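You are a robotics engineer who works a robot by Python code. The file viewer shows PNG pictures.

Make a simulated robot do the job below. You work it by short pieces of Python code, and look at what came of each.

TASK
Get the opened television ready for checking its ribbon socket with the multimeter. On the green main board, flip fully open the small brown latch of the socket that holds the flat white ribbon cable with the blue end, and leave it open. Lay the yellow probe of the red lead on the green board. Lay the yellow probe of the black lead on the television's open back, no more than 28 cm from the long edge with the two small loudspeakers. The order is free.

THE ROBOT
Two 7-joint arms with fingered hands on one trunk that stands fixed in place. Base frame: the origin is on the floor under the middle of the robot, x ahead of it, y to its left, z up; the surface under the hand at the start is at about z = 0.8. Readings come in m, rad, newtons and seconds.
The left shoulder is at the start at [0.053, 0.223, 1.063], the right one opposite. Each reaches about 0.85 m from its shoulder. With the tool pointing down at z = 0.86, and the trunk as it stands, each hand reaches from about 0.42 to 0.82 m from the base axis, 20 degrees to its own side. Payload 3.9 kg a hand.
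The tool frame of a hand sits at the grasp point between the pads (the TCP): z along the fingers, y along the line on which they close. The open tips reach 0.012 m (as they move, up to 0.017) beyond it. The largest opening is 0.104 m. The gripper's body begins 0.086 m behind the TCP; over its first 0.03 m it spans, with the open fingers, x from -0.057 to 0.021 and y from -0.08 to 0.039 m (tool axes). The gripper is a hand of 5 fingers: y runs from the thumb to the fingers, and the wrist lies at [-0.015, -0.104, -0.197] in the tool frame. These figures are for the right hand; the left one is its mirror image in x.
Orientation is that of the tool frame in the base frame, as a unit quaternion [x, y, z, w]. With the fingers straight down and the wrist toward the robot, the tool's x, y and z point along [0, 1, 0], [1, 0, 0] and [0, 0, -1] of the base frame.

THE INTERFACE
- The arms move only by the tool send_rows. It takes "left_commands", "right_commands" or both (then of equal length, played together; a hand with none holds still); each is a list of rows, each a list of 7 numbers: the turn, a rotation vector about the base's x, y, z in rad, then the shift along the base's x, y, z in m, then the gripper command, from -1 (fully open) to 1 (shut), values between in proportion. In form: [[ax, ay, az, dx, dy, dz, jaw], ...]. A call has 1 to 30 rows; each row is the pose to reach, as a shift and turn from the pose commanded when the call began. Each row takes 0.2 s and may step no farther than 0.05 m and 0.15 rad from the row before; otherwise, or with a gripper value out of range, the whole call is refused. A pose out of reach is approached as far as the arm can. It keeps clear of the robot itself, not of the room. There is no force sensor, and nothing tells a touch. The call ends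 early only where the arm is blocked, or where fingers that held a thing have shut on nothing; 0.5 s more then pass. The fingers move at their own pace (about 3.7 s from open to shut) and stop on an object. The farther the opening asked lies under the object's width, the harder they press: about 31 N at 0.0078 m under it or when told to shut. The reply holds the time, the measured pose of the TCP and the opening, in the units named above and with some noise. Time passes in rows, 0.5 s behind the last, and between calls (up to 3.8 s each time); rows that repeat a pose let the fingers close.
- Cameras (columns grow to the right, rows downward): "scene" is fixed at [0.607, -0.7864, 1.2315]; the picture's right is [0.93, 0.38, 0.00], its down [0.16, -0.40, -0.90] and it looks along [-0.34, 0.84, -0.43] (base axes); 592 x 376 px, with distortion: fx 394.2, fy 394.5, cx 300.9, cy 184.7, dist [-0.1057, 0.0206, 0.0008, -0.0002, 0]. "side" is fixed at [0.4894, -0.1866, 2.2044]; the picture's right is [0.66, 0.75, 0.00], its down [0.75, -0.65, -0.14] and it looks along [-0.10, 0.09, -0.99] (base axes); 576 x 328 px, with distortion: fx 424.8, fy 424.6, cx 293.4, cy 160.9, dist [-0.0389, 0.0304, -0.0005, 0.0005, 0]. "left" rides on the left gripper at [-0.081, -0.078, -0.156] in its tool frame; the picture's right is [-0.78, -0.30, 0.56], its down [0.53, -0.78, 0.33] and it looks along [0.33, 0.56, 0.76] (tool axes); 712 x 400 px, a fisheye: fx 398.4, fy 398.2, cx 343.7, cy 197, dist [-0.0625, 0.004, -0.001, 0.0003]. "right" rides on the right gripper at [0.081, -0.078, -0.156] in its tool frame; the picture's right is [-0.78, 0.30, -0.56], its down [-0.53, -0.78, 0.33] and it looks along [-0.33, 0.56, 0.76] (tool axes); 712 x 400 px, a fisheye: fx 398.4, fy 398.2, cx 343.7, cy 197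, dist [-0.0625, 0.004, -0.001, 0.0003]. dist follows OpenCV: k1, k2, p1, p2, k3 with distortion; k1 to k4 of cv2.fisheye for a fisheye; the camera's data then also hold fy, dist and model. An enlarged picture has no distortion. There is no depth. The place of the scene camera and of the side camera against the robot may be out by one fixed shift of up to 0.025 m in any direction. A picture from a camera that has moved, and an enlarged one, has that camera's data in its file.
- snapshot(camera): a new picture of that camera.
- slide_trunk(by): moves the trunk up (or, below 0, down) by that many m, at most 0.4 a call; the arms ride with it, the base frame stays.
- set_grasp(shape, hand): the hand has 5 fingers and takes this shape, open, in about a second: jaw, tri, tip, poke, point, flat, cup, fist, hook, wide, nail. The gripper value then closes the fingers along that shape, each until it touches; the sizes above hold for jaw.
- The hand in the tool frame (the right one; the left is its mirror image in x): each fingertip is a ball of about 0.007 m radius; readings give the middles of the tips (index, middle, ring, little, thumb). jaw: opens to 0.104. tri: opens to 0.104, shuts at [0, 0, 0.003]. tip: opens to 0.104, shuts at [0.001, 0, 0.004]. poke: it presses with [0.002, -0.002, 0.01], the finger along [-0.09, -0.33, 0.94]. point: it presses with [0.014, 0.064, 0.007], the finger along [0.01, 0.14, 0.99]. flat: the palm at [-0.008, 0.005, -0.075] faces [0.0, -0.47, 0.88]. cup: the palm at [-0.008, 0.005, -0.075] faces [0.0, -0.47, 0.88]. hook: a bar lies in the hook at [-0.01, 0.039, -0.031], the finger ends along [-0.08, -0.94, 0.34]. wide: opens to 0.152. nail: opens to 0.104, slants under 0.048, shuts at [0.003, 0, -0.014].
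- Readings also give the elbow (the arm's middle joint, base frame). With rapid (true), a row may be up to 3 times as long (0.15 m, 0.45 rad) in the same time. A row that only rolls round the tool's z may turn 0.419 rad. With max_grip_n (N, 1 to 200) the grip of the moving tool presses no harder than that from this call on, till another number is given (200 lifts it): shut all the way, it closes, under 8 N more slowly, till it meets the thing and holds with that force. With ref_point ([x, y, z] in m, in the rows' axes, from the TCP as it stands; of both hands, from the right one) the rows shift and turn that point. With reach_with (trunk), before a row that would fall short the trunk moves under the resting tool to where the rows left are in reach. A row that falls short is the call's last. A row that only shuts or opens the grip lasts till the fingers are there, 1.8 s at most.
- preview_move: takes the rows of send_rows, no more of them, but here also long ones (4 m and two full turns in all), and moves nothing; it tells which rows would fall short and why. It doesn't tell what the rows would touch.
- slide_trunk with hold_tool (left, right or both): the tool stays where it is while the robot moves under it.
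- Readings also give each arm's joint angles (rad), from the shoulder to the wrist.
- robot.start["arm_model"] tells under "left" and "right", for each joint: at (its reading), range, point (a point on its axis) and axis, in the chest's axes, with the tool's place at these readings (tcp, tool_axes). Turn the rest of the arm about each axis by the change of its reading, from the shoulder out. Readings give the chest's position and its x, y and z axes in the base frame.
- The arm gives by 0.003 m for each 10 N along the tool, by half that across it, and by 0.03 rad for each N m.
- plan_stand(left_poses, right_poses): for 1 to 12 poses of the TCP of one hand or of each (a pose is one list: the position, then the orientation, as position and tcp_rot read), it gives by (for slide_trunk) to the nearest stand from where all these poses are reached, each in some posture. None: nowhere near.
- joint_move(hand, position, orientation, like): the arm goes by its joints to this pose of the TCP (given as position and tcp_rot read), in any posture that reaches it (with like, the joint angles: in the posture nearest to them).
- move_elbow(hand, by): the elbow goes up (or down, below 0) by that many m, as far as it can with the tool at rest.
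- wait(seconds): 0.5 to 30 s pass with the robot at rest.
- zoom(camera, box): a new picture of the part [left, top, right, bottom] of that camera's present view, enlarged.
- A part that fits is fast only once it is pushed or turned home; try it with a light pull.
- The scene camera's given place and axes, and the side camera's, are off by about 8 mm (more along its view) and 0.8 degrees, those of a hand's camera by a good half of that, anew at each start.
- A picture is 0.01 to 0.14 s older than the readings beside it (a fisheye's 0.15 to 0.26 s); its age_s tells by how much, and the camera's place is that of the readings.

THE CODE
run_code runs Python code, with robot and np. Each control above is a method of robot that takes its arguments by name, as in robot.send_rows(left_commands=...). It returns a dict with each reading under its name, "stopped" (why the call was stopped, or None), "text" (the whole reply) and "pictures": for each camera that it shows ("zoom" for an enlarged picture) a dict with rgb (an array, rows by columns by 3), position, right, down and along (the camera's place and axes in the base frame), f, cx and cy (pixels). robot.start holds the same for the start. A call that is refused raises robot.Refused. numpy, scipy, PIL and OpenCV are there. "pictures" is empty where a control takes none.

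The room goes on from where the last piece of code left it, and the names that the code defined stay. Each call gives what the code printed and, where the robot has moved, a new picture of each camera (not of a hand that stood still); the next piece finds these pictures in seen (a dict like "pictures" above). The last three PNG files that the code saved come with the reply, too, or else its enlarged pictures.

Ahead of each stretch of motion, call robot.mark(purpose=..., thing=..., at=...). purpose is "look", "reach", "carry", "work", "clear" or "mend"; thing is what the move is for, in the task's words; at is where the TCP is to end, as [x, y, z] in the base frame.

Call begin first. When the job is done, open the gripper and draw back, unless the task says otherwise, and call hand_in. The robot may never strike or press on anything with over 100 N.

Request:
begin()

```text
The code runs in /workdir/runs/start0.
time: 0.0
left_position: [0.5164, 0.1918, 1.0182]
left_tcp_rot: [0.707, 0.707, -0.001, -0.001]
left_finger_gap: 0.1038
left_shape: jaw
left_fingertips: [[-0.0056, 0.0577, 0.0027], [0.0111, 0.0592, 0.0041], [0.028, 0.0601, 0.0], [0.0433, 0.0568, -0.0188], [0.0002, -0.059, 0.0021]]
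left_joint angles: [1.436, 0.609, -0.642, 1.941, 0.93, -2.012, 0.826]
left_elbow: [0.3209, 0.3991, 1.0016]
right_position: [0.4462, -0.1308, 1.1156]
right_tcp_rot: [0.707, 0.708, 0.0, -0.001]
right_finger_gap: 0.1037
right_shape: jaw
right_fingertips: [[0.0057, 0.0581, 0.0028], [-0.0111, 0.0591, 0.0038], [-0.0276, 0.0591, -0.0007], [-0.0427, 0.0573, -0.0193], [-0.0004, -0.0585, 0.0024]]
right_joint angles: [2.358, 0.717, -1.468, 1.946, 1.599, -1.663, 1.229]
right_elbow: [0.2631, -0.4251, 1.2197]
trunk travel left (down, up): [-0.186, 0.205]
chest position: [0.0164, 0.0009, 1.0684]
chest axes: [[0.9884, 0.0, -0.152], [0.0, 1.0, -0.0001], [0.152, 0.0001, 0.9884]]
at 0 s; pictures: scene, right, left, side
```

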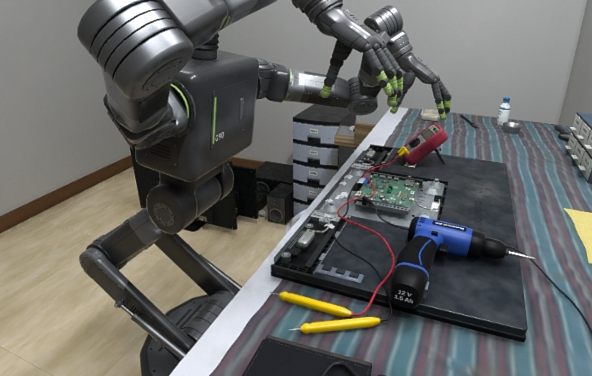

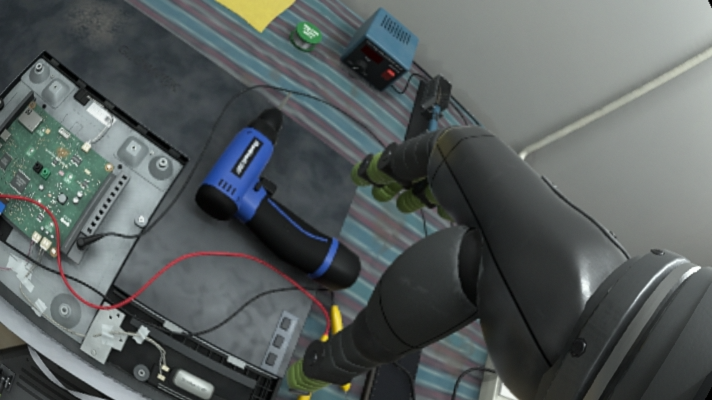

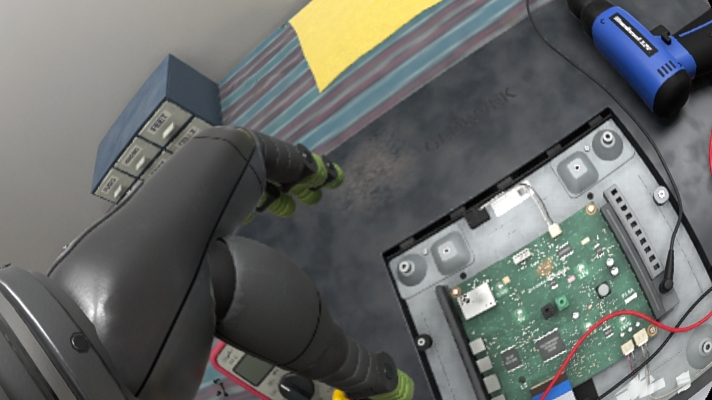

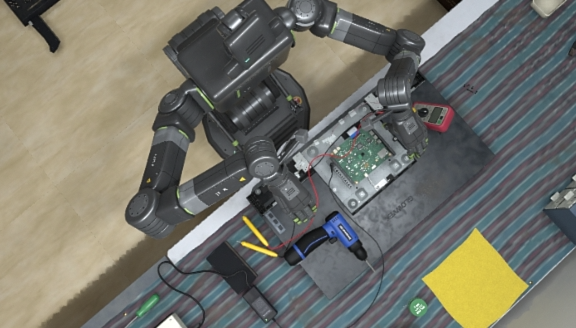

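```python
from PIL import Image
import cv2, json
print(robot.start.keys())
for k,v in robot.start['pictures'].items():
    print(k,{a:b for a,b in v.items() if a!='rgb'})
print(robot.start['arm_model'])
def save(p,n): Image.fromarray(np.asarray(p['rgb']).astype(np.uint8)).save(n)
z1=robot.zoom(camera='side',box=[300,100,420,200])['pictures']['zoom'];save(z1,'a.png')
z2=robot.zoom(camera='scene',box=[320,140,460,240])['pictures']['zoom'];save(z2,'b.png')
z3=robot.zoom(camera='left',box=[480,300,640,400])['pictures']['zoom'];save(z3,'c.png')
print({a:b for a,b in z1.items() if a!='rgb'},z1['rgb'].shape)
```

```text
dict_keys(['stopped', 'text', 'time', 'left_position', 'left_tcp_rot', 'left_finger_gap', 'left_shape', 'left_fingertips', 'left_joint angles', 'left_elbow', 'right_position', 'right_tcp_rot', 'right_finger_gap', 'right_shape', 'right_fingertips', 'right_joint angles', 'right_elbow', 'trunk travel left (down, up)', 'chest position', 'chest axes', 'pictures', 'arm_model'])
scene {'position': array([ 0.607 , -0.7864,  1.2315]), 'right': array([0.9262, 0.377 , 0.    ]), 'down': array([ 0.1618, -0.3976, -0.9032]), 'along': array([-0.3405,  0.8365, -0.4293]), 'f': 394.2, 'cx': 300.9, 'cy': 184.7, 'fy': 394.5, 'dist': array([-0.1057,  0.0206,  0.0008, -0.0002,  0.    ]), 'model': 'radial', 'age_s': 0.069}
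right {'position': array([ 0.3688, -0.051 ,  1.2719]), 'right': array([ 0.2955, -0.7767,  0.5562]), 'down': array([-0.7775, -0.5338, -0.3324]), 'along': array([ 0.5551, -0.3343, -0.7616]), 'f': 398.4, 'cx': 343.7, 'cy': 197.0, 'fy': 398.2, 'dist': array([-0.0625,  0.004 , -0.001 ,  0.0003]), 'model': 'fisheye', 'age_s': 0.233}
left {'position': array([0.439 , 0.112 , 1.1747]), 'right': array([-0.296 , -0.7772, -0.5553]), 'down': array([-0.7771,  0.5341, -0.333 ]), 'along': array([ 0.5555,  0.3329, -0.7621]), 'f': 398.4, 'cx': 343.7, 'cy': 197.0, 'fy': 398.2, 'dist': array([-0.0625,  0.004 , -0.001 ,  0.0003]), 'model': 'fisheye', 'age_s': 0.233}
side {'position': array([ 0.4894, -0.1866,  2.2044]), 'right': array([0.6561, 0.7547, 0.    ]), 'down': array([ 0.7475, -0.6498, -0.1376]), 'along': array([-0.1038,  0.0903, -0.9905]), 'f': 424.8, 'cx': 293.4, 'cy': 160.9, 'fy': 424.6, 'dist': array([-0.0389,  0.0304, -0.0005,  0.0005,  0.    ]), 'model': 'radial', 'age_s': 0.062}
{'left': {'at': [1.43571, 0.60982, -0.64141, 1.9415, 0.93044, -2.01202, 0.82572], 'range': [[-1.15192, 2.96706], [-0.40143, 2.56563], [-2.56563, 2.56563], [0.03491, 2.51327], [-2.86234, 2.86234], [-2.00713, 2.00713], [-3.00197, 3.00197]], 'point': [[0.0379, 0.1535, 0.0004], [0.0379, 0.223, 0.0004], [0.1178, 0.2793, -0.0103], [0.313, 0.4008, -0.0203], [0.3431, 0.3436, 0.0545], [0.3681, 0.2069, 0.206], [0.4075, 0.2069, 0.1677]], 'axis': [[0.0, -1.0, -0.0001], [0.1329, -0.0001, 0.9911], [-0.8125, -0.5728, 0.1089], [0.3754, -0.6567, -0.654], [-0.1215, 0.6647, -0.7372], [-0.5125, -0.678, -0.5269], [-0.7168, -0.0001, 0.6973]], 'slides': [False, False, False, False, False, False, False], 'tcp': [0.5015, 0.1919, 0.0271], 'tool_axes': [[0.0, 1.0, 0.0001], [0.9883, 0.0, 0.1528], [0.1528, 0.0001, -0.9883]]}, 'right':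 {'at': [2.35777, 0.7182, -1.46835, 1.94622, 1.59872, -1.6626, 1.22906], 'range': [[-1.15192, 2.96706], [-0.40143, 2.56563], [-2.56563, 2.56563], [0.03491, 2.51327], [-2.86234, 2.86234], [-2.00713, 2.00713], [-3.00197, 3.00197]], 'point': [[0.0379, -0.1536, 0.0004], [0.0379, -0.2231, 0.0004], [0.0901, -0.2878, 0.0529], [0.2195, -0.4237, 0.1861], [0.2484, -0.3397, 0.2294], [0.2828, -0.1468, 0.2918], [0.3222, -0.1468, 0.2534]], 'axis': [[0.0, -1.0, -0.0001], [0.7096, 0.0001, -0.7046], [0.5306, -0.658, 0.5343], [-0.7533, -0.0771, 0.6532], [0.1671, 0.9381, 0.3034], [0.6569, -0.3354, 0.6753], [0.7168, 0.0001, -0.6973]], 'slides': [False, False, False, False, False, False, False], 'tcp': [0.4162, -0.1318, 0.1128], 'tool_axes': [[0.0002, 1.0, 0.0003], [0.9883, -0.0002, 0.1528], [0.1528, 0.0002, -0.9883]]}}
{'position': array([ 0.4894, -0.1866,  2.2044]), 'right': array([0.6561, 0.7547, 0.    ]), 'down': array([ 0.7475, -0.6498, -0.1376]), 'along': array([-0.1038,  0.0903, -0.9905]), 'f': 1381.4, 'cx': 70.8, 'cy': 198.6, 'age_s': 0.062} (326, 576, 3)
at 0 s; pictures: a.png, b.png, c.png
```

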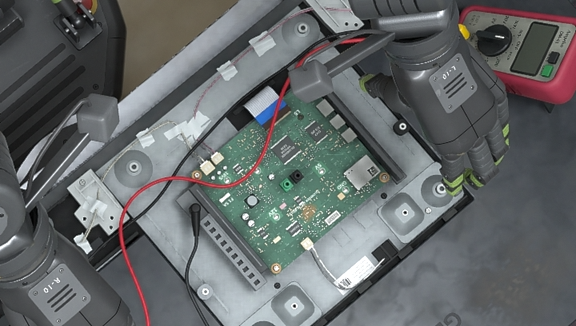

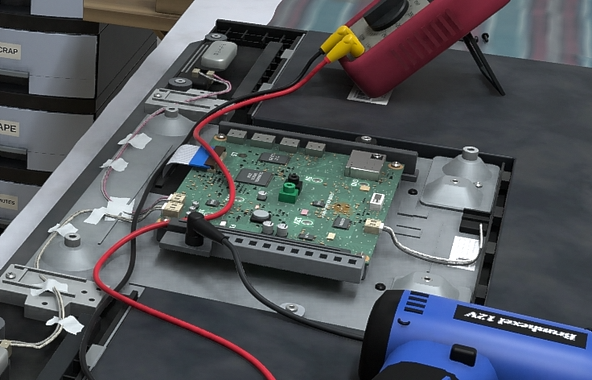

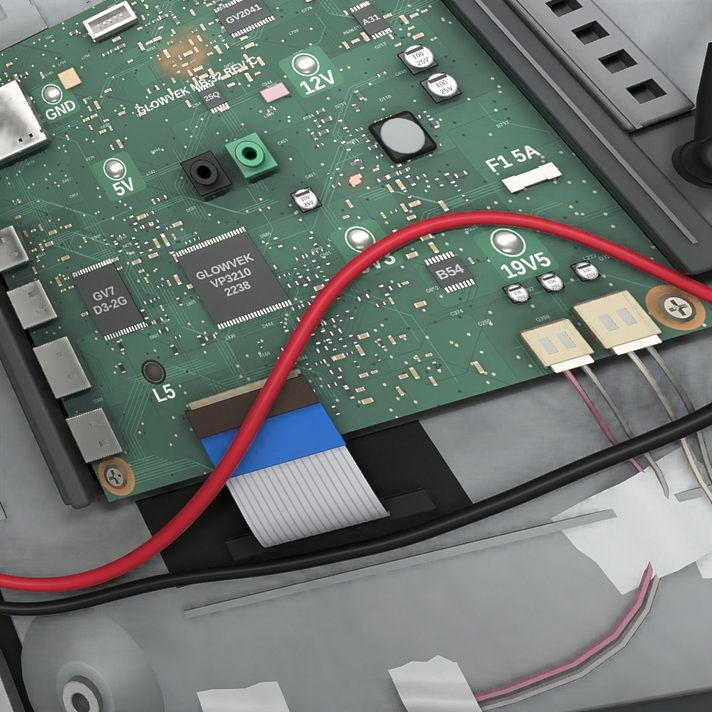

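```python
def Z(cam,box,n):
    p=robot.zoom(camera=cam,box=box)['pictures']['zoom'];save(p,n);return p
zl=Z('left',[520,360,580,420],'a.png') if False else None
try:
    zl=Z('left',[522,362,582,400],'a.png')
except Exception as e: print(e)
zs=Z('scene',[350,170,386,196],'b.png')
zt=Z('side',[338,120,370,144],'c.png')
for p in (zl,zs,zt):print({a:b for a,b in p.items() if a!='rgb'},p['rgb'].shape)
```

```text
{'position': array([0.439 , 0.112 , 1.1747]), 'right': array([-0.296 , -0.7772, -0.5553]), 'down': array([-0.7771,  0.5341, -0.333 ]), 'along': array([ 0.5555,  0.3329, -0.7621]), 'f': 2497.9, 'cx': -1321.5, 'cy': -1122.8, 'age_s': 0.233} (712, 712, 3)
{'position': array([ 0.607 , -0.7864,  1.2315]), 'right': array([0.9262, 0.377 , 0.    ]), 'down': array([ 0.1618, -0.3976, -0.9032]), 'along': array([-0.3405,  0.8365, -0.4293]), 'f': 5644.2, 'cx': -668.7, 'cy': 214.2, 'age_s': 0.069} (380, 592, 3)
{'position': array([ 0.4894, -0.1866,  2.2044]), 'right': array([0.6561, 0.7547, 0.    ]), 'down': array([ 0.7475, -0.6498, -0.1376]), 'along': array([-0.1038,  0.0903, -0.9905]), 'f': 5774.7, 'cx': -536.6, 'cy': 556.4, 'age_s': 0.062} (326, 576, 3)
at 0 s; pictures: a.png, b.png, c.png
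```

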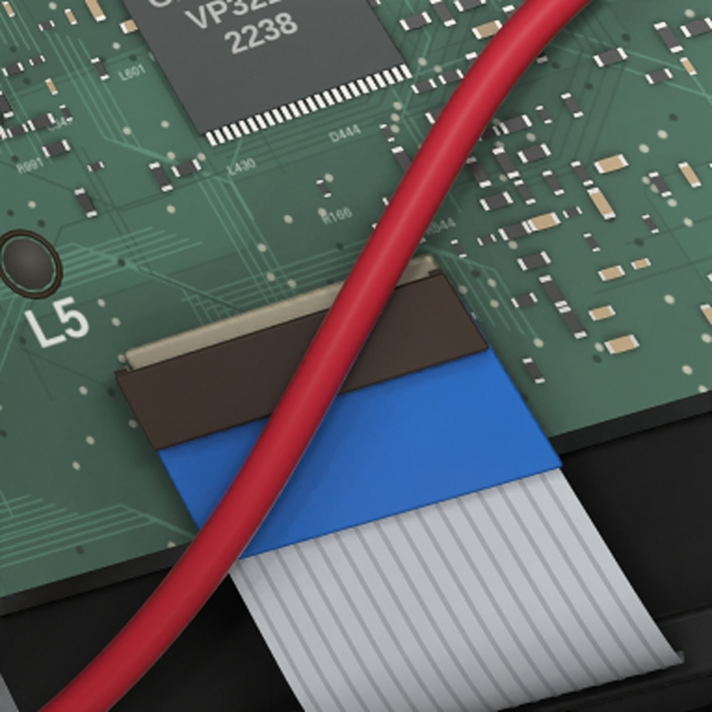

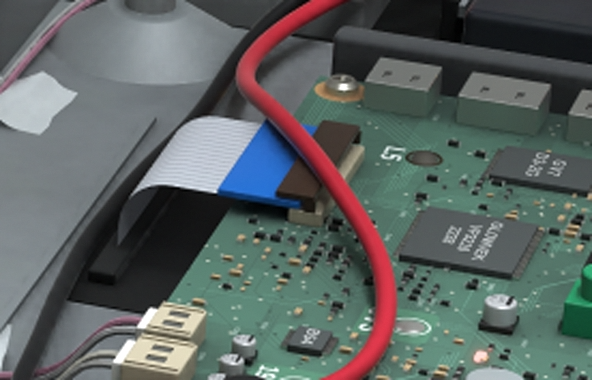

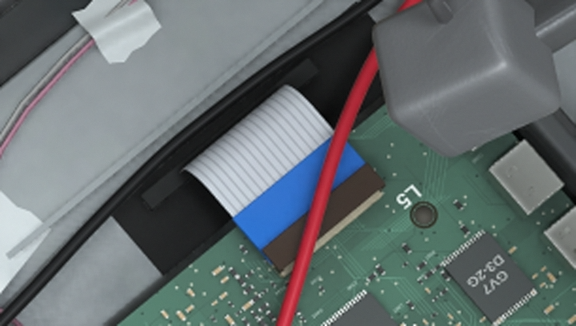

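```python
zp1=Z('scene',[265,275,405,350],'a.png')
zp2=Z('side',[225,200,305,270],'b.png')
zp3=Z('side',[220,60,510,310],'c.png')
```

```text
at 0 s; pictures: a.png, b.png, c.png
```

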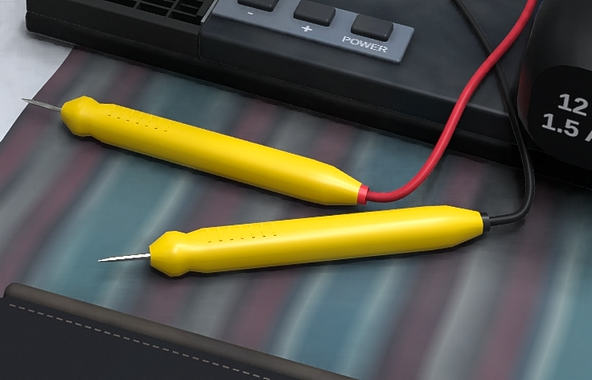

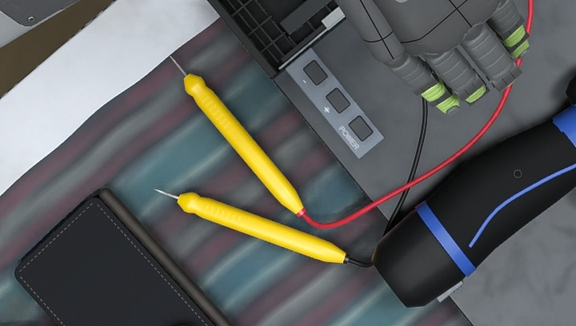

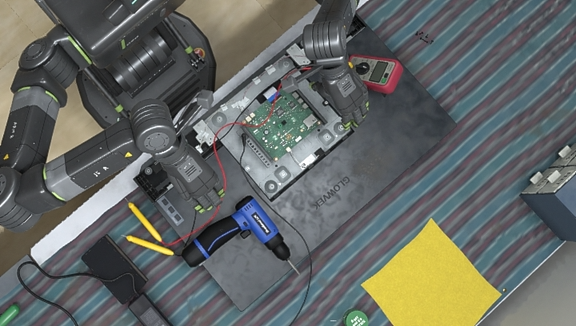

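```python
from scipy.spatial.transform import Rotation as Rot
from scipy.optimize import least_squares
def Rm(p): return np.array([p['right'],p['down'],p['along']],float).T
def undist(p,uv):
    uv=np.array(uv,float).reshape(-1,1,2)
    K=np.array([[p['f'],0,p['cx']],[0,p.get('fy',p['f']),p['cy']],[0,0,1.]])
    if p.get('model')=='fisheye': n=cv2.fisheye.undistortPoints(uv,K,np.array(p['dist'],float))
    elif p.get('model')=='radial': n=cv2.undistortPoints(uv,K,np.array(p['dist'],float))
    else: n=(uv-[p['cx'],p['cy']])/p['f']
    n=n.reshape(-1,2); d=np.c_[n,np.ones(len(n))]
    return d/np.linalg.norm(d,axis=1,keepdims=True)
def ray(p,uv): return np.array(p['position'],float),(Rm(p)@undist(p,uv)[0])
def proj(p,X):
    X=np.array(X,float).reshape(-1,3); c=(X-p['position'])@Rm(p)
    K=np.array([[p['f'],0,p['cx']],[0,p.get('fy',p['f']),p['cy']],[0,0,1.]])
    if p.get('model')=='fisheye': r=cv2.fisheye.projectPoints(c.reshape(-1,1,3),np.zeros(3),np.zeros(3),K,np.array(p['dist'],float))[0]
    elif p.get('model')=='radial': r=cv2.projectPoints(c,np.zeros(3),np.zeros(3),K,np.array(p['dist'],float))[0]
    else: r=c[:,:2]/c[:,2:]*p['f']+[p['cx'],p['cy']]
    return r.reshape(-1,2).squeeze()
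def tri(obs):
    A=np.zeros((3,3));b=np.zeros(3);rs=[ray(p,uv) for p,uv in obs]
    for o,d in rs:
        M=np.eye(3)-np.outer(d,d);A+=M;b+=M@o
    X=np.linalg.solve(A,b)
    return X,[round(float(np.linalg.norm(np.cross(X-o,d))),4) for o,d in rs]
def onz(p,uv,z):
    o,d=ray(p,uv);return o+d*(z-o[2])/d[2]
np.set_printoptions(precision=4,suppress=True,linewidth=150)
for n,o in dict(nl=[(zl,(159,449)),(zs,(319,123)),(zt,(366,165))],nr=[(zl,(487,348)),(zs,(276,196)),(zt,(262,253))]).items():
    print(n,tri(o),tri(o[1:]))
print(tri([(zp1,(363,194)),(zp2,(302,212))]),tri([(zp1,(62,109)),(zp2,(186,76))]))
print(tri([(zp1,(487,221)),(zp2,(345,259))]),tri([(zp1,(152,255)),(zp2,(178,198))]))
zr=Z('right',[0,100,140,260],'a.png')
zr2=Z('right',[270,280,390,400],'b.png')
zl2=Z('left',[430,180,690,400],'c.png')
```

```text
nl (array([0.4124, 0.1749, 0.7931]), [0.0057, 0.0031, 0.0027]) (array([0.4149, 0.1766, 0.7921]), [0.0003, 0.0003])
nr (array([0.4123, 0.1387, 0.7942]), [0.0065, 0.0038, 0.0035]) (array([0.4147, 0.1422, 0.7919]), [0.0005, 0.0005])
(array([ 0.4996, -0.3062,  0.766 ]), [0.0016, 0.0016]) (array([ 0.3704, -0.3066,  0.7663]), [0.001, 0.001])
(array([ 0.5463, -0.3042,  0.7678]), [0.003, 0.003]) (array([ 0.4342, -0.3666,  0.766 ]), [0.0022, 0.0022])
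at 0 s; pictures: a.png, b.png, c.png
```

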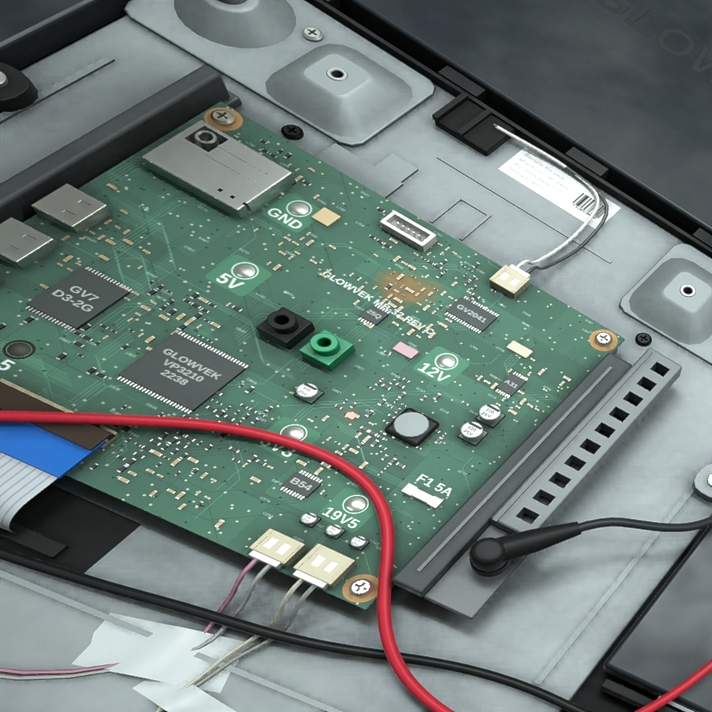

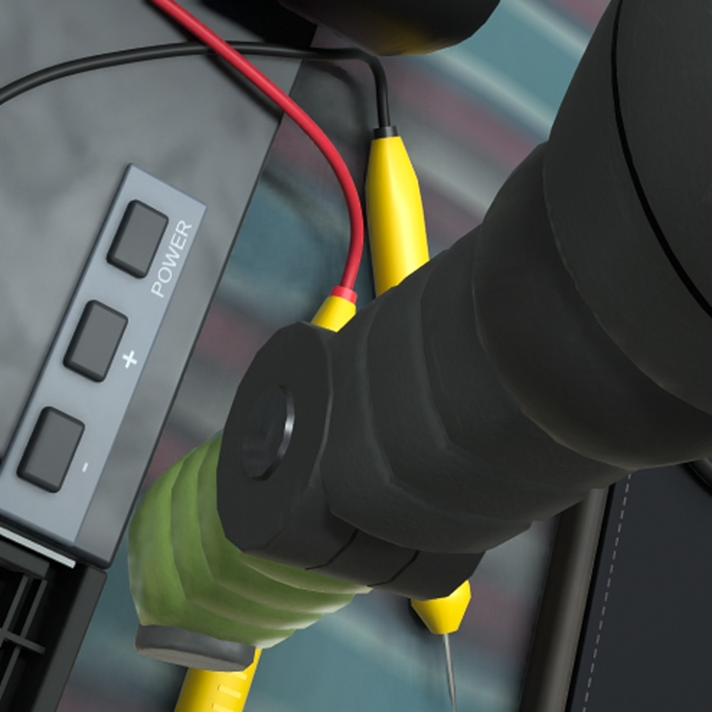

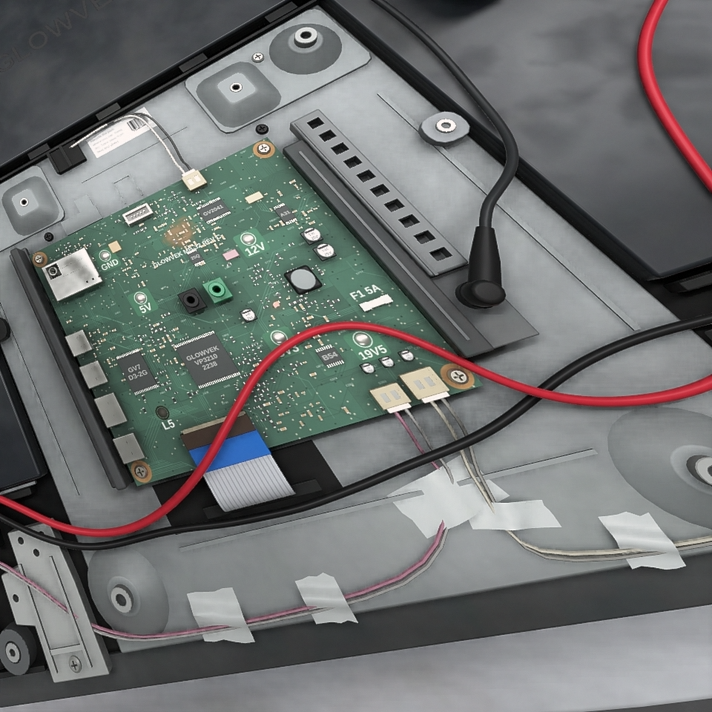

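```python
O={
 'sFL':[(zl2,(40,259)),(zr,(223,118)),(z1,(384,177)),(z2,(396,165))],
 'sFR':[(zl2,(264,148)),(zr,(603,339)),(z1,(276,268)),(z2,(366,258))],
 'sNR':[(zl2,(458,376)),(zr,(361,586)),(z1,(196,175)),(z2,(163,221))],
 'sNL':[(zl2,(141,471)),(z2,(219,137))],
 'b1':[(zl2,(24,201)),(zr,(337,74)),(z1,(405,213)),(z2,(455,182))],
 'b2':[(zl2,(235,87)),(zr,(687,290)),(z1,(293,306)),(z2,(427,276))],
 'b3':[(zl2,(446,125)),(z1,(205,291)),(z2,(292,307))],
 'b4':[(zl2,(121,596)),(z1,(302,28)),(z2,(171,111))],
 'rend':[(zr2,(344,294)),(zp2,(302,212)),(zp1,(363,194))],
 'bend':[(zr2,(385,132)),(zp2,(345,259)),(zp1,(487,221))],
 'pow':[(zr2,(137,236)),(zp2,(361,128)),(zp1,(373,23))],
 'plus':[(zr2,(95,339)),(zp2,(338,100)),(zp1,(315,10))],
}
for k,o in O.items():
    print(k,tri(o), '| hands',tri(o[:2]) if len(o)==4 else '', '| fixed',tri(o[-2:]) if len(o)>2 else '')
zh1=Z('scene',[310,50,460,130],'a.png')
zh2=Z('side',[270,180,330,235],'b.png')
zh3=Z('side',[375,110,440,170],'c.png')
```

```text
sFL (array([0.5417, 0.2024, 0.7935]), [0.002, 0.0109, 0.005, 0.0055]) | hands (array([0.5335, 0.1903, 0.8326]), [0.0033, 0.0033]) | fixed (array([0.5383, 0.2029, 0.7875]), [0.0012, 0.0012])
sFR (array([0.5391, 0.0482, 0.798 ]), [0.0076, 0.0091, 0.0073, 0.0058]) | hands (array([0.5305, 0.0468, 0.8343]), [0.0026, 0.0026]) | fixed (array([0.5367, 0.0549, 0.7877]), [0.0029, 0.0029])
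sNR (array([0.4094, 0.0512, 0.7967]), [0.0108, 0.0096, 0.0042, 0.0057]) | hands (array([0.4092, 0.0494, 0.8399]), [0.0036, 0.0036]) | fixed (array([0.4082, 0.057 , 0.7874]), [0.0007, 0.0007])
sNL (array([0.408 , 0.2059, 0.7864]), [0.0037, 0.0037]) | hands  | fixed 
b1 (array([0.5841, 0.1928, 0.7933]), [0.0022, 0.0108, 0.0055, 0.0072]) | hands (array([0.5754, 0.1835, 0.8273]), [0.0027, 0.0027]) | fixed (array([0.5799, 0.1941, 0.7856]), [0.0008, 0.0008])
b2 (array([0.5791, 0.0358, 0.8006]), [0.0057, 0.0093, 0.0068, 0.0065]) | hands (array([0.5711, 0.036 , 0.8306]), [0.0023, 0.0023]) | fixed (array([0.5757, 0.0412, 0.7902]), [0.0018, 0.0018])
b3 (array([ 0.5056, -0.0261,  0.7948]), [0.0076, 0.0091, 0.0049]) | hands  | fixed (array([ 0.5053, -0.0156,  0.784 ]), [0.0018, 0.0018])
b4 (array([0.3603, 0.2479, 0.7842]), [0.0075, 0.0034, 0.0043]) | hands  | fixed (array([0.3641, 0.2468, 0.7836]), [0.0007, 0.0007])
rend (array([ 0.5032, -0.3126,  0.7785]), [0.0075, 0.0088, 0.0043]) | hands  | fixed (array([ 0.4996, -0.3062,  0.766 ]), [0.0016, 0.0016])
bend (array([ 0.5493, -0.3096,  0.7791]), [0.0071, 0.0086, 0.0041]) | hands  | fixed (array([ 0.5463, -0.3042,  0.7678]), [0.003, 0.003])
pow (array([ 0.486 , -0.2401,  0.8009]), [0.0068, 0.0076, 0.0034]) | hands  | fixed (array([ 0.4826, -0.2344,  0.7918]), [0.0017, 0.0017])
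plus (array([ 0.4604, -0.2399,  0.7998]), [0.0066, 0.0076, 0.0032]) | hands  | fixed (array([ 0.4569, -0.2339,  0.7907]), [0.0016, 0.0016])
at 0 s; pictures: a.png, b.png, c.png
```

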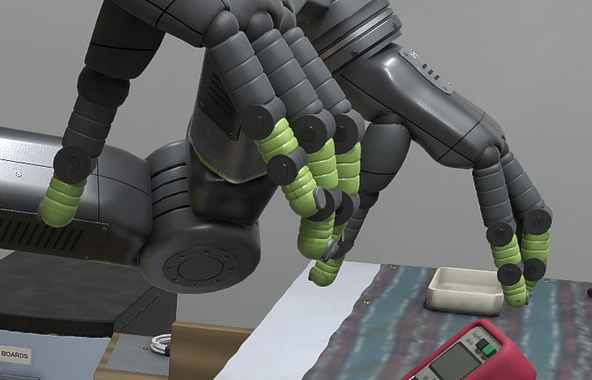

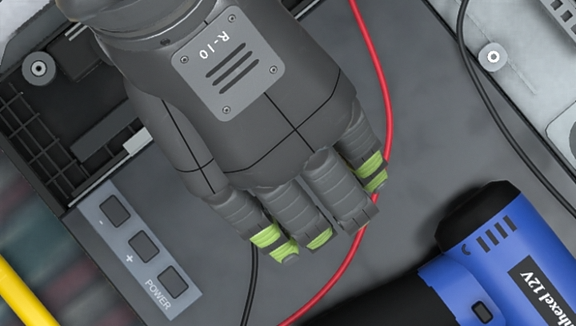

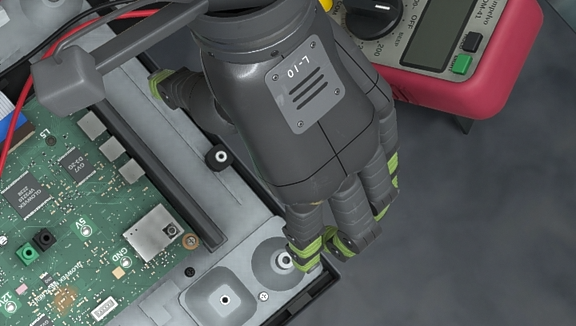

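```python
def tips(r,h):
    R=Rot.from_quat(r[h+'_tcp_rot']);return np.array(r[h+'_position'])+R.apply(np.array(r[h+'_fingertips']))
def overlay(p,pts,n,rad=0.007,scale=1,col=(255,0,255)):
    im=np.ascontiguousarray(np.asarray(p['rgb']).astype(np.uint8))
    im=cv2.resize(im,None,fx=scale,fy=scale,interpolation=cv2.INTER_CUBIC)
    for i,X in enumerate(pts):
        u=(proj(p,X)+.5)*scale-.5; d=(np.array(X)-p['position'])@p['along']
        if d<=0: continue
        cv2.circle(im,(int(u[0]),int(u[1])),max(1,int(rad*p['f']/d*scale)),col,1);cv2.circle(im,(int(u[0]),int(u[1])),1,col,-1)
    if n: Image.fromarray(im).save(n)
    return im
S=robot.start
T=np.r_[tips(S,'right'),tips(S,'left')]
overlay(zh1,T,'a.png',scale=2);overlay(zh2,T,'b.png',scale=2);overlay(zh3,T,'c.png',scale=2)
```

```text
at 0 s; pictures: a.png, b.png, c.png
```

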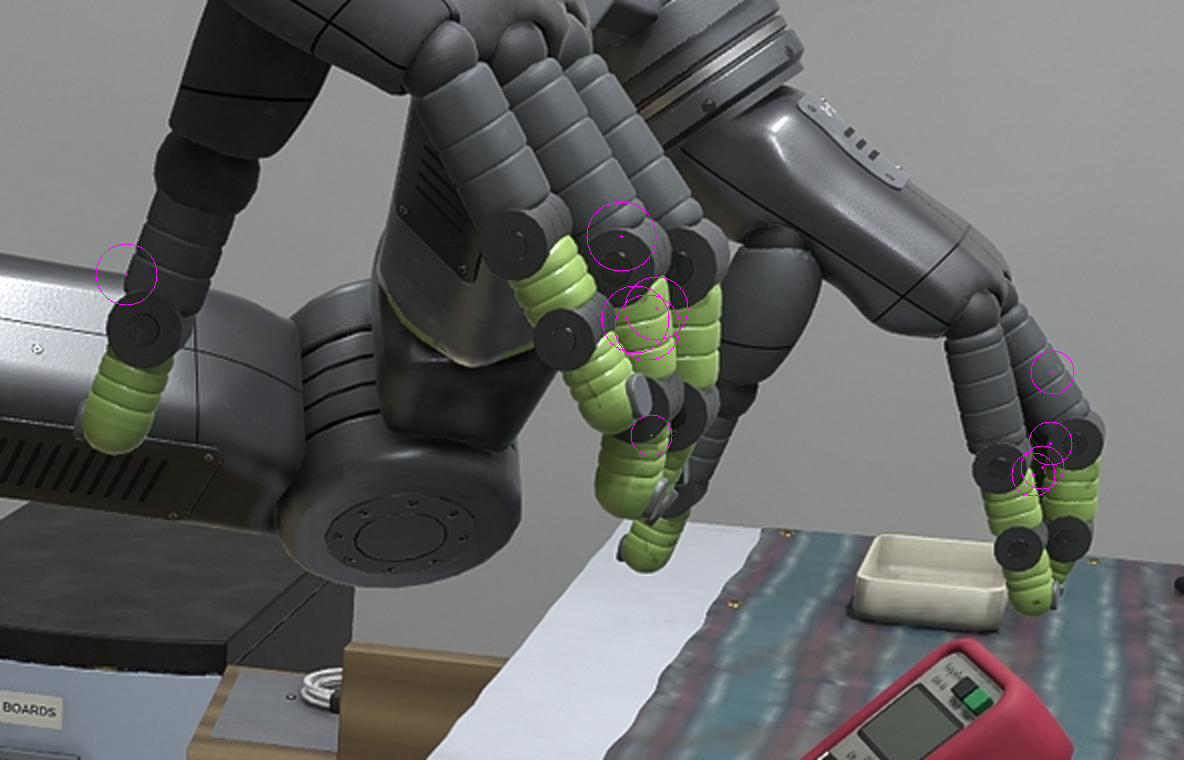

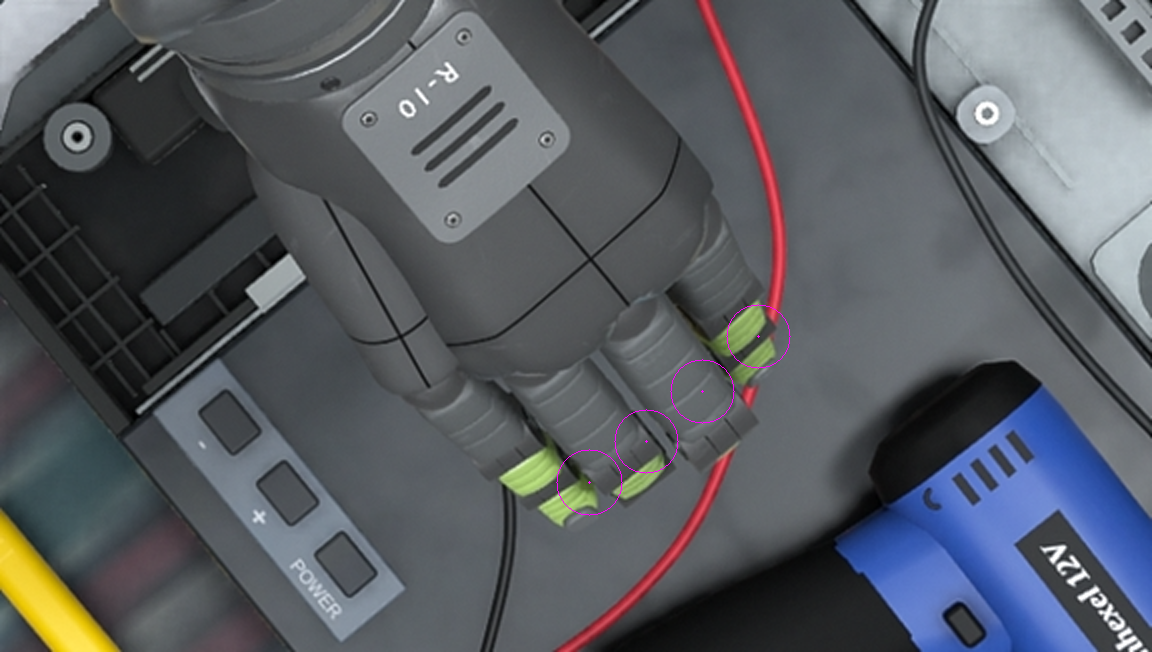

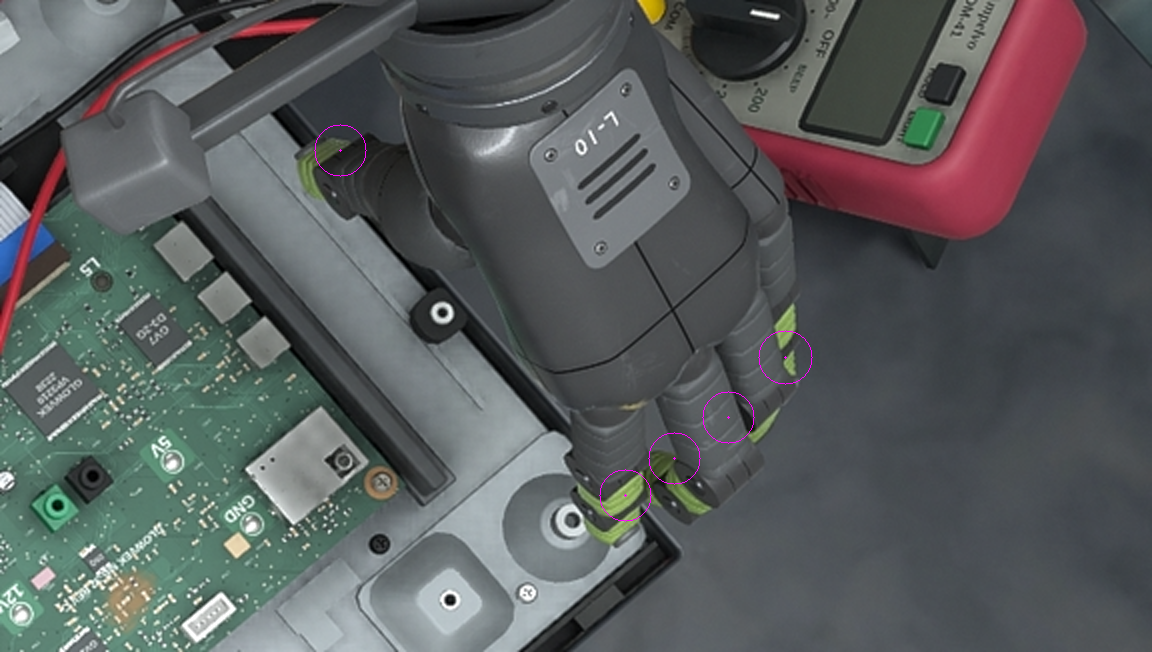

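```python
zf1=Z('right',[340,130,450,230],'a.png');zf2=Z('left',[250,130,360,230],'b.png');zf3=Z('left',[350,340,440,400],'c.png')
overlay(zf1,T[:5],'a.png');overlay(zf2,T[5:],'b.png');overlay(zf3,T[5:],'c.png')
```

```text
at 0 s; pictures: a.png, b.png, c.png
```

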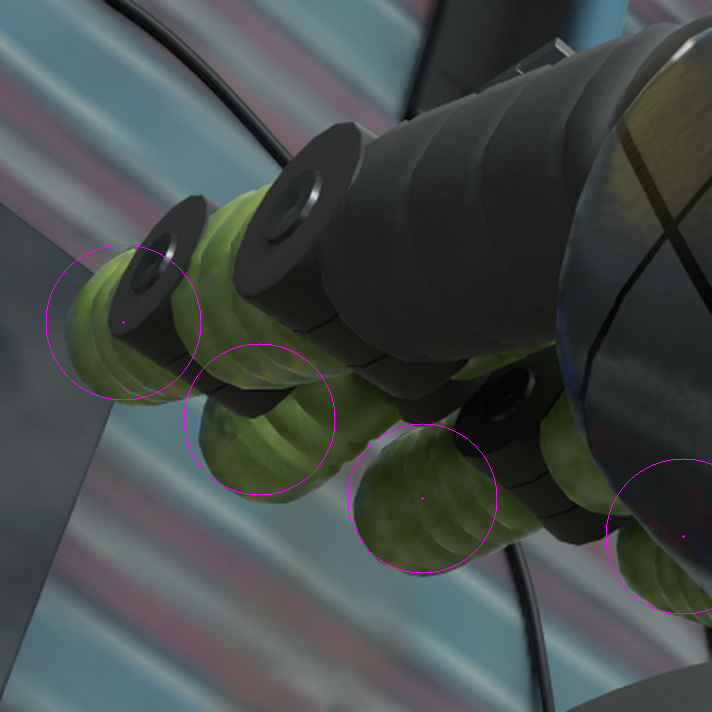

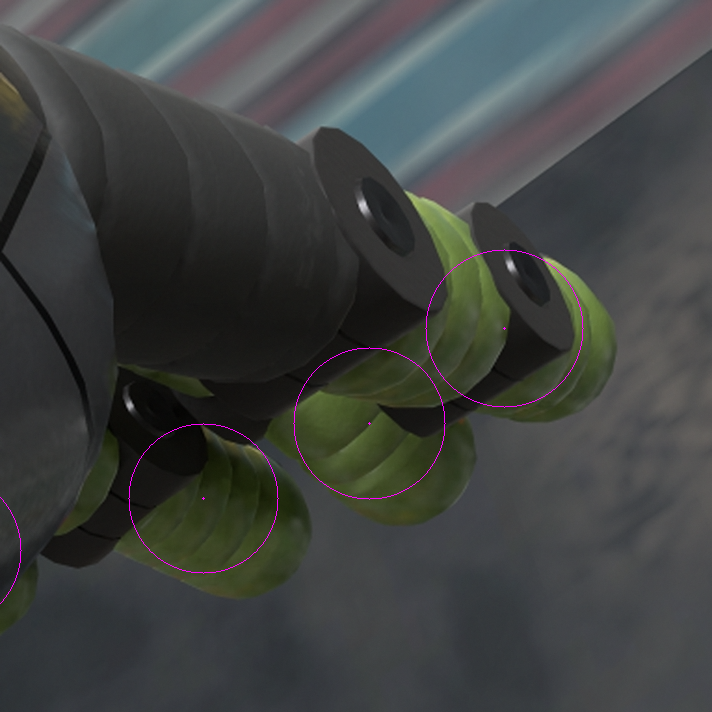

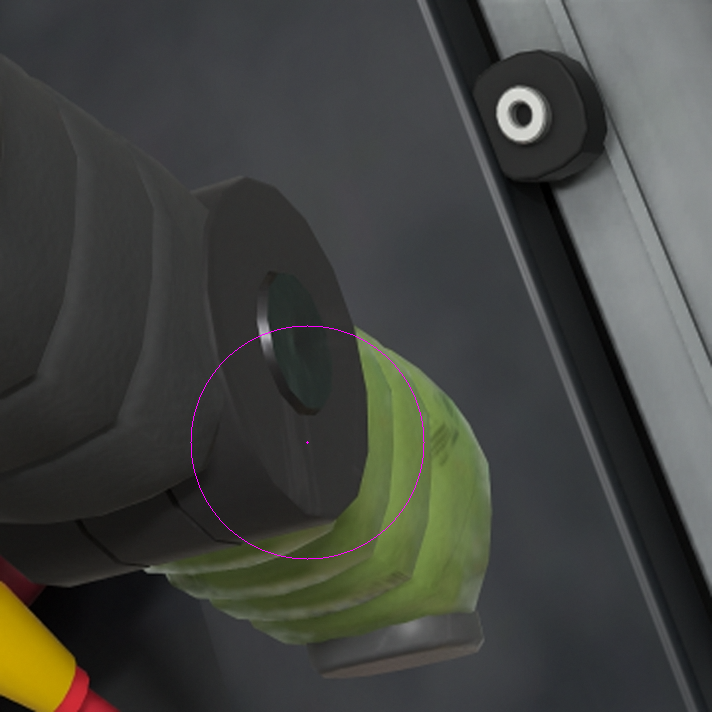

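```python
for p in (z1,zt,zp2,zp3,zh2,zh3): p['cam']='side'
for p in (z2,zs,zp1,zh1): p['cam']='scene'
for p in (z3,zl,zl2,zf2,zf3): p['cam']='left'
for p in (zr,zr2,zf1): p['cam']='right'
for k,p in S['pictures'].items(): p['cam']=k
def Z(cam,box,n=None):
    r=robot.zoom(camera=cam,box=[int(round(b)) for b in box]);p=r['pictures']['zoom'];p['cam']=cam
    if n: save(p,n)
    return p
KN=[(zh1,(57,210.5),T[4],.001),(zh1,(302,201),T[3],.001),(zh1,(313.5,243.5),T[2],.001),(zh1,(322.5,274.5),T[9],.001),(zh1,(515.5,296.5),T[5],.001),
 (zf1,(138,333),T[0],.001),(zf1,(270,431),T[1],.001),(zf1,(426,502),T[2],.001),
 (zf2,(541,342),T[5],.001),(zf2,(402,451),T[6],.001),(zf2,(237,524),T[7],.001),(zf3,(380,510),T[9],.002),
 (zh2,(283,248.5),T[3],.002),(zh2,(372.5,179),T[0],.002),(zh3,(304,260),T[5],.002),(zh3,(161,86),T[9],.002)]
O['nl']=[(zl,(159,449)),(zs,(319,123)),(zt,(366,165))]
O['nr']=[(zl,(487,348)),(zs,(276,196)),(zt,(262,253)),(zr,(94,450))]
CAMS=['scene','side','left','right']
CAL={c:np.zeros(6) for c in CAMS};CAL['shift']=np.zeros(3)
def C(p,cal=None):
    cal=cal or CAL
    q=dict(p);c=cal[p['cam']];R=Rm(p)
    R2=R@Rot.from_rotvec(c[:3]).as_matrix()
    q['position']=np.array(p['position'])+R@c[3:]+(cal['shift'] if p['cam'] in('scene','side') else 0)
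    q['right'],q['down'],q['along']=R2.T
    return q
def BA(verbose=True):
    global CAL,PT
    names=list(O)
    ob=[(i,p,undist(p,uv)[0]) for i,n in enumerate(names) for p,uv in O[n]]
    kn=[(p,undist(p,uv)[0],X,s) for p,uv,X,s in KN]
    def unpack(x):
        cal={c:x[6*i:6*i+6] for i,c in enumerate(CAMS)};cal['shift']=x[24:27];return cal,x[27:].reshape(-1,3)
    def e(p,d,X,cal):
        q=C(p,cal);v=(X-q['position'])@Rm(q);return v-d*(v@d),np.linalg.norm(v)
    def f(x):
        cal,P=unpack(x);r=[]
        for i,p,d in ob:
            a,L=e(p,d,P[i],cal);r+=list(a/(0.0002+0.0005*L))
        for p,d,X,s in kn: r+=list(e(p,d,X,cal)[0]/s)
        for c in CAMS:
            k=1 if c in('scene','side') else .55
            r+=list(cal[c][:3]/(0.010*k))+list(cal[c][3:]/(np.array([.005,.005,.009])*k))
        r+=list(cal['shift']/0.014)
        return np.array(r)
    x0=np.r_[np.concatenate([CAL[c] for c in CAMS]),CAL['shift'],np.concatenate([tri([(C(p),u) for p,u in O[n]])[0] for n in names])]
    s=least_squares(f,x0,loss='soft_l1',f_scale=2,x_scale=0.01)
    CAL,P=unpack(s.x);PT=dict(zip(names,P))
    cov=np.linalg.inv(s.jac.T@s.jac);sd=np.sqrt(np.diag(cov))[27:].reshape(-1,3)
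    if verbose:
        print(CAL,s.cost)
        for i,n in enumerate(names): print(n,PT[n],sd[i],[round(1000*float(np.linalg.norm(e(p,undist(p,uv)[0],PT[n],CAL)[0])),1) for p,uv in O[n]])
        print([round(1000*float(np.linalg.norm(e(p,d,X,CAL)[0])),1) for p,d,X,s in kn])
def TR(obs): return tri([(C(p),u) for p,u in obs])
BA()
```

```text
{'scene': array([ 0.0115,  0.0002,  0.0036,  0.0007, -0.0058,  0.0024]), 'side': array([-0.0077, -0.004 , -0.0035, -0.0009,  0.0011,  0.0079]), 'left': array([-0.0025, -0.0065,  0.0027, -0.002 , -0.0024,  0.0029]), 'right': array([ 0.0028,  0.0024, -0.0016, -0.0018, -0.0001, -0.0078]), 'shift': array([-0.0038,  0.0148,  0.0171])} 27.09270553847832
sFL [0.5347 0.1956 0.8323] [0.0008 0.0011 0.0015] [0.3, 0.2, 0.3, 0.5]
sFR [0.5328 0.0514 0.8316] [0.0009 0.0008 0.0014] [0.3, 0.4, 0.9, 2.3]
sNR [0.4096 0.0537 0.8327] [0.0009 0.0008 0.0014] [0.1, 0.4, 0.4, 0.9]
sNL [0.4123 0.198  0.8326] [0.0009 0.0012 0.0017] [0.2, 0.6]
b1 [0.5754 0.1876 0.8303] [0.0009 0.0011 0.0015] [0.3, 0.4, 0.3, 0.5]
b2 [0.5719 0.0406 0.8321] [0.0009 0.0008 0.0014] [0.5, 0.4, 1.2, 0.5]
b3 [ 0.5035 -0.017   0.828 ] [0.0009 0.0009 0.0014] [0.1, 0.6, 0.1]
b4 [0.3666 0.2369 0.8308] [0.0011 0.0014 0.0019] [0.2, 0.8, 0.2]
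rend [ 0.4985 -0.3008  0.8109] [0.0013 0.0014 0.0018] [0.2, 0.8, 0.5]
bend [ 0.5436 -0.2975  0.8106] [0.0013 0.0014 0.0018] [0.3, 0.9, 0.6]
pow [ 0.4815 -0.2298  0.8344] [0.0011 0.0011 0.0016] [0.1, 0.4, 0.1]
plus [ 0.4566 -0.2297  0.8339] [0.0011 0.0011 0.0016] [0.1, 0.2, 0.0]
nl [0.415  0.1696 0.8377] [0.0009 0.001  0.0016] [0.1, 0.1, 0.8]
nr [0.4146 0.1364 0.8368] [0.0009 0.001  0.0015] [0.4, 0.5, 0.8, 0.5]
[0.8, 1.6, 1.3, 0.1, 0.5, 0.4, 0.5, 0.5, 0.5, 0.8, 0.4, 0.8, 1.3, 1.6, 1.0, 0.8]
at 0 s; pictures: none, as the robot has not moved
```

```python
def ortho(p,z,xr,yr,res,n=None,grid=0.05):
    q=C(p);xs=np.arange(xr[1],xr[0],-res);ys=np.arange(yr[1],yr[0],-res)
    X,Y=np.meshgrid(xs,ys,indexing='ij');P=np.c_[X.ravel(),Y.ravel(),np.full(X.size,z)]
    uv=proj(q,P).reshape(*X.shape,2).astype(np.float32)
    im=cv2.remap(np.asarray(p['rgb']).astype(np.uint8),uv[...,0],uv[...,1],cv2.INTER_CUBIC)
    if grid:
        ov=im.copy()
        for x in np.arange(np.ceil(xr[0]/grid)*grid,xr[1],grid):
            v=int(round((xr[1]-x)/res));cv2.line(ov,(0,v),(im.shape[1],v),(255,255,0),1)
        for y in np.arange(np.ceil(yr[0]/grid)*grid,yr[1],grid):
            u=int(round((yr[1]-y)/res));cv2.line(ov,(u,0),(u,im.shape[0]),(255,255,0),1)
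        im=cv2.addWeighted(im,.7,ov,.3,0)
        for x in np.arange(np.ceil(xr[0]/grid)*grid,xr[1],grid): cv2.putText(im,'%.3f'%x,(2,int((xr[1]-x)/res)-2),0,.4,(255,255,0),1)
        for y in np.arange(np.ceil(yr[0]/grid)*grid,yr[1],grid): cv2.putText(im,'%.3f'%y,(int((yr[1]-y)/res)+2,12),0,.4,(255,255,0),1)
    if n: Image.fromarray(im).save(n)
    return im
zA=Z('side',[225,130,375,275]);zB=Z('side',[320,80,460,200])
ortho(zA,0.825,(0.30,0.72),(-0.45,0.1),0.0005,'a.png');ortho(zl2,0.8315,(0.36,0.60),(-0.02,0.25),0.00027,'b.png')
zs2=Z('scene',[362,176,378,188],'c.png')
```

```text
at 0 s; pictures: a.png, b.png, c.png
```

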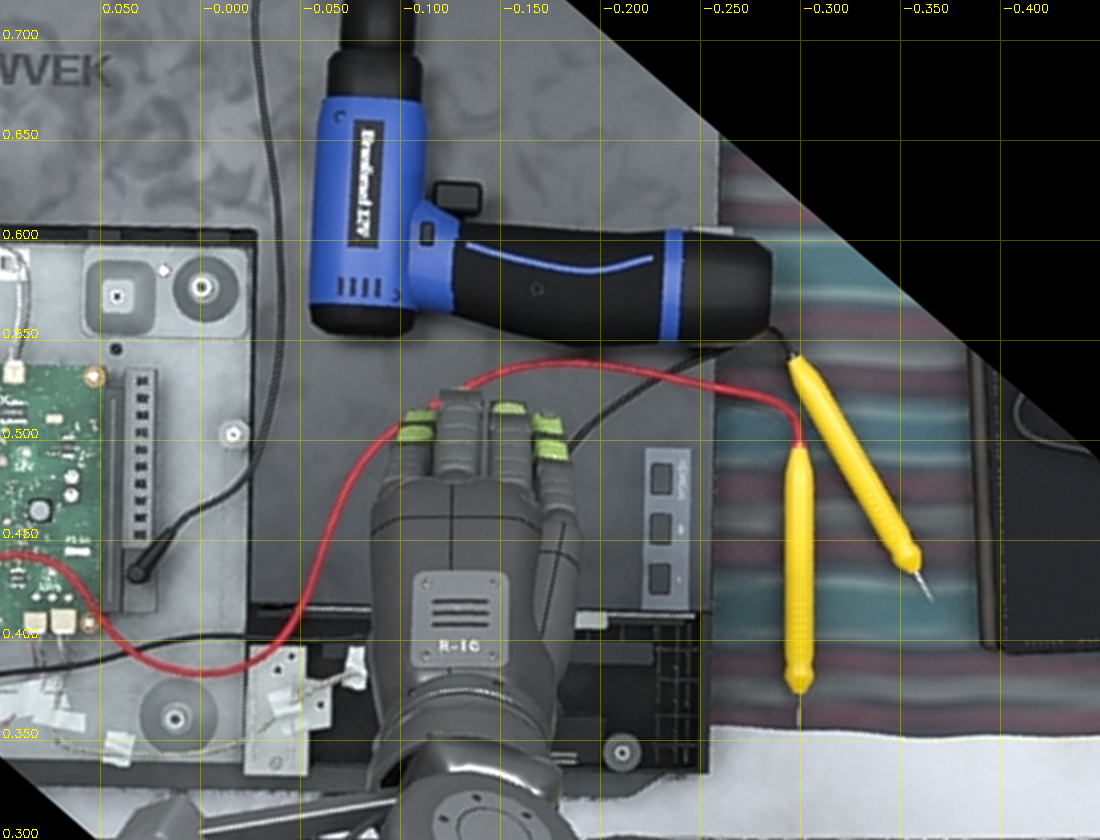

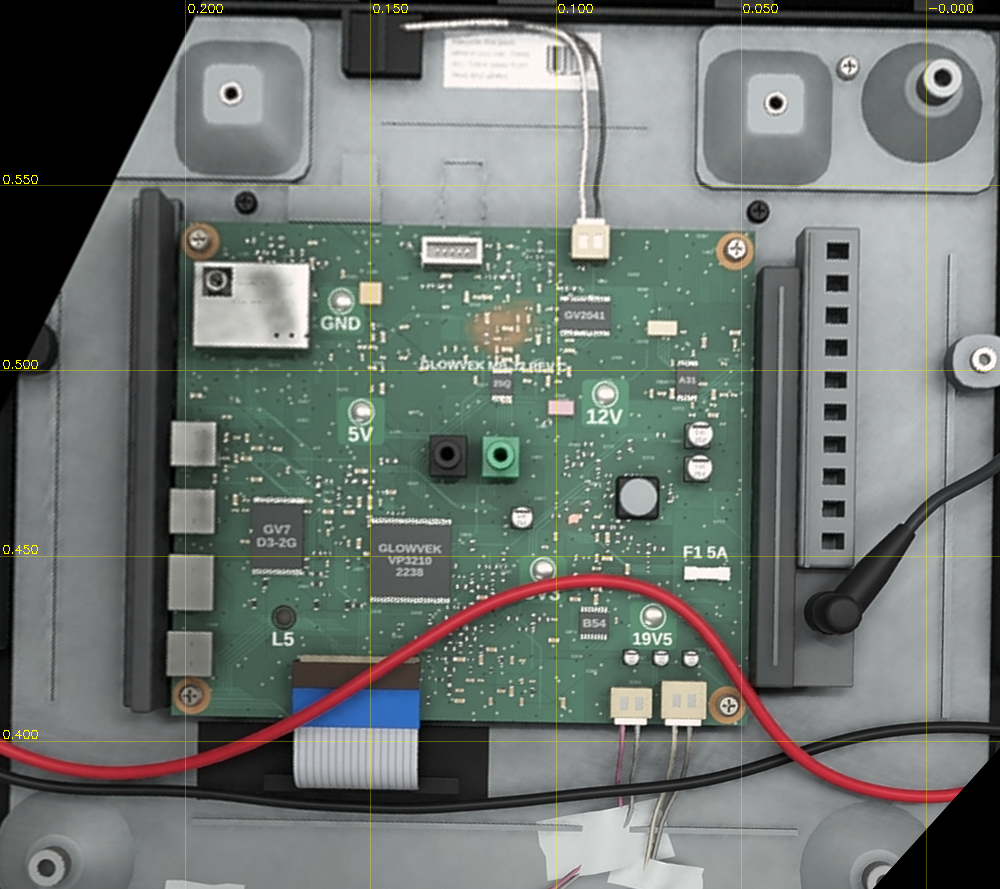

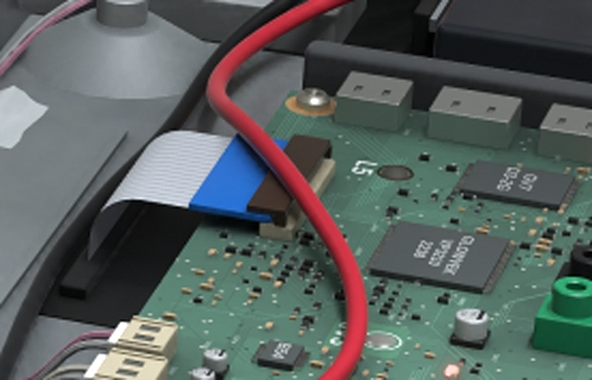

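```python
zc1=Z('scene',[300,190,440,330],'a.png');zc2=Z('scene',[340,115,460,200],'b.png');zc3=Z('right',[0,150,360,400],'c.png')
```

```text
at 0 s; pictures: a.png, b.png, c.png
```

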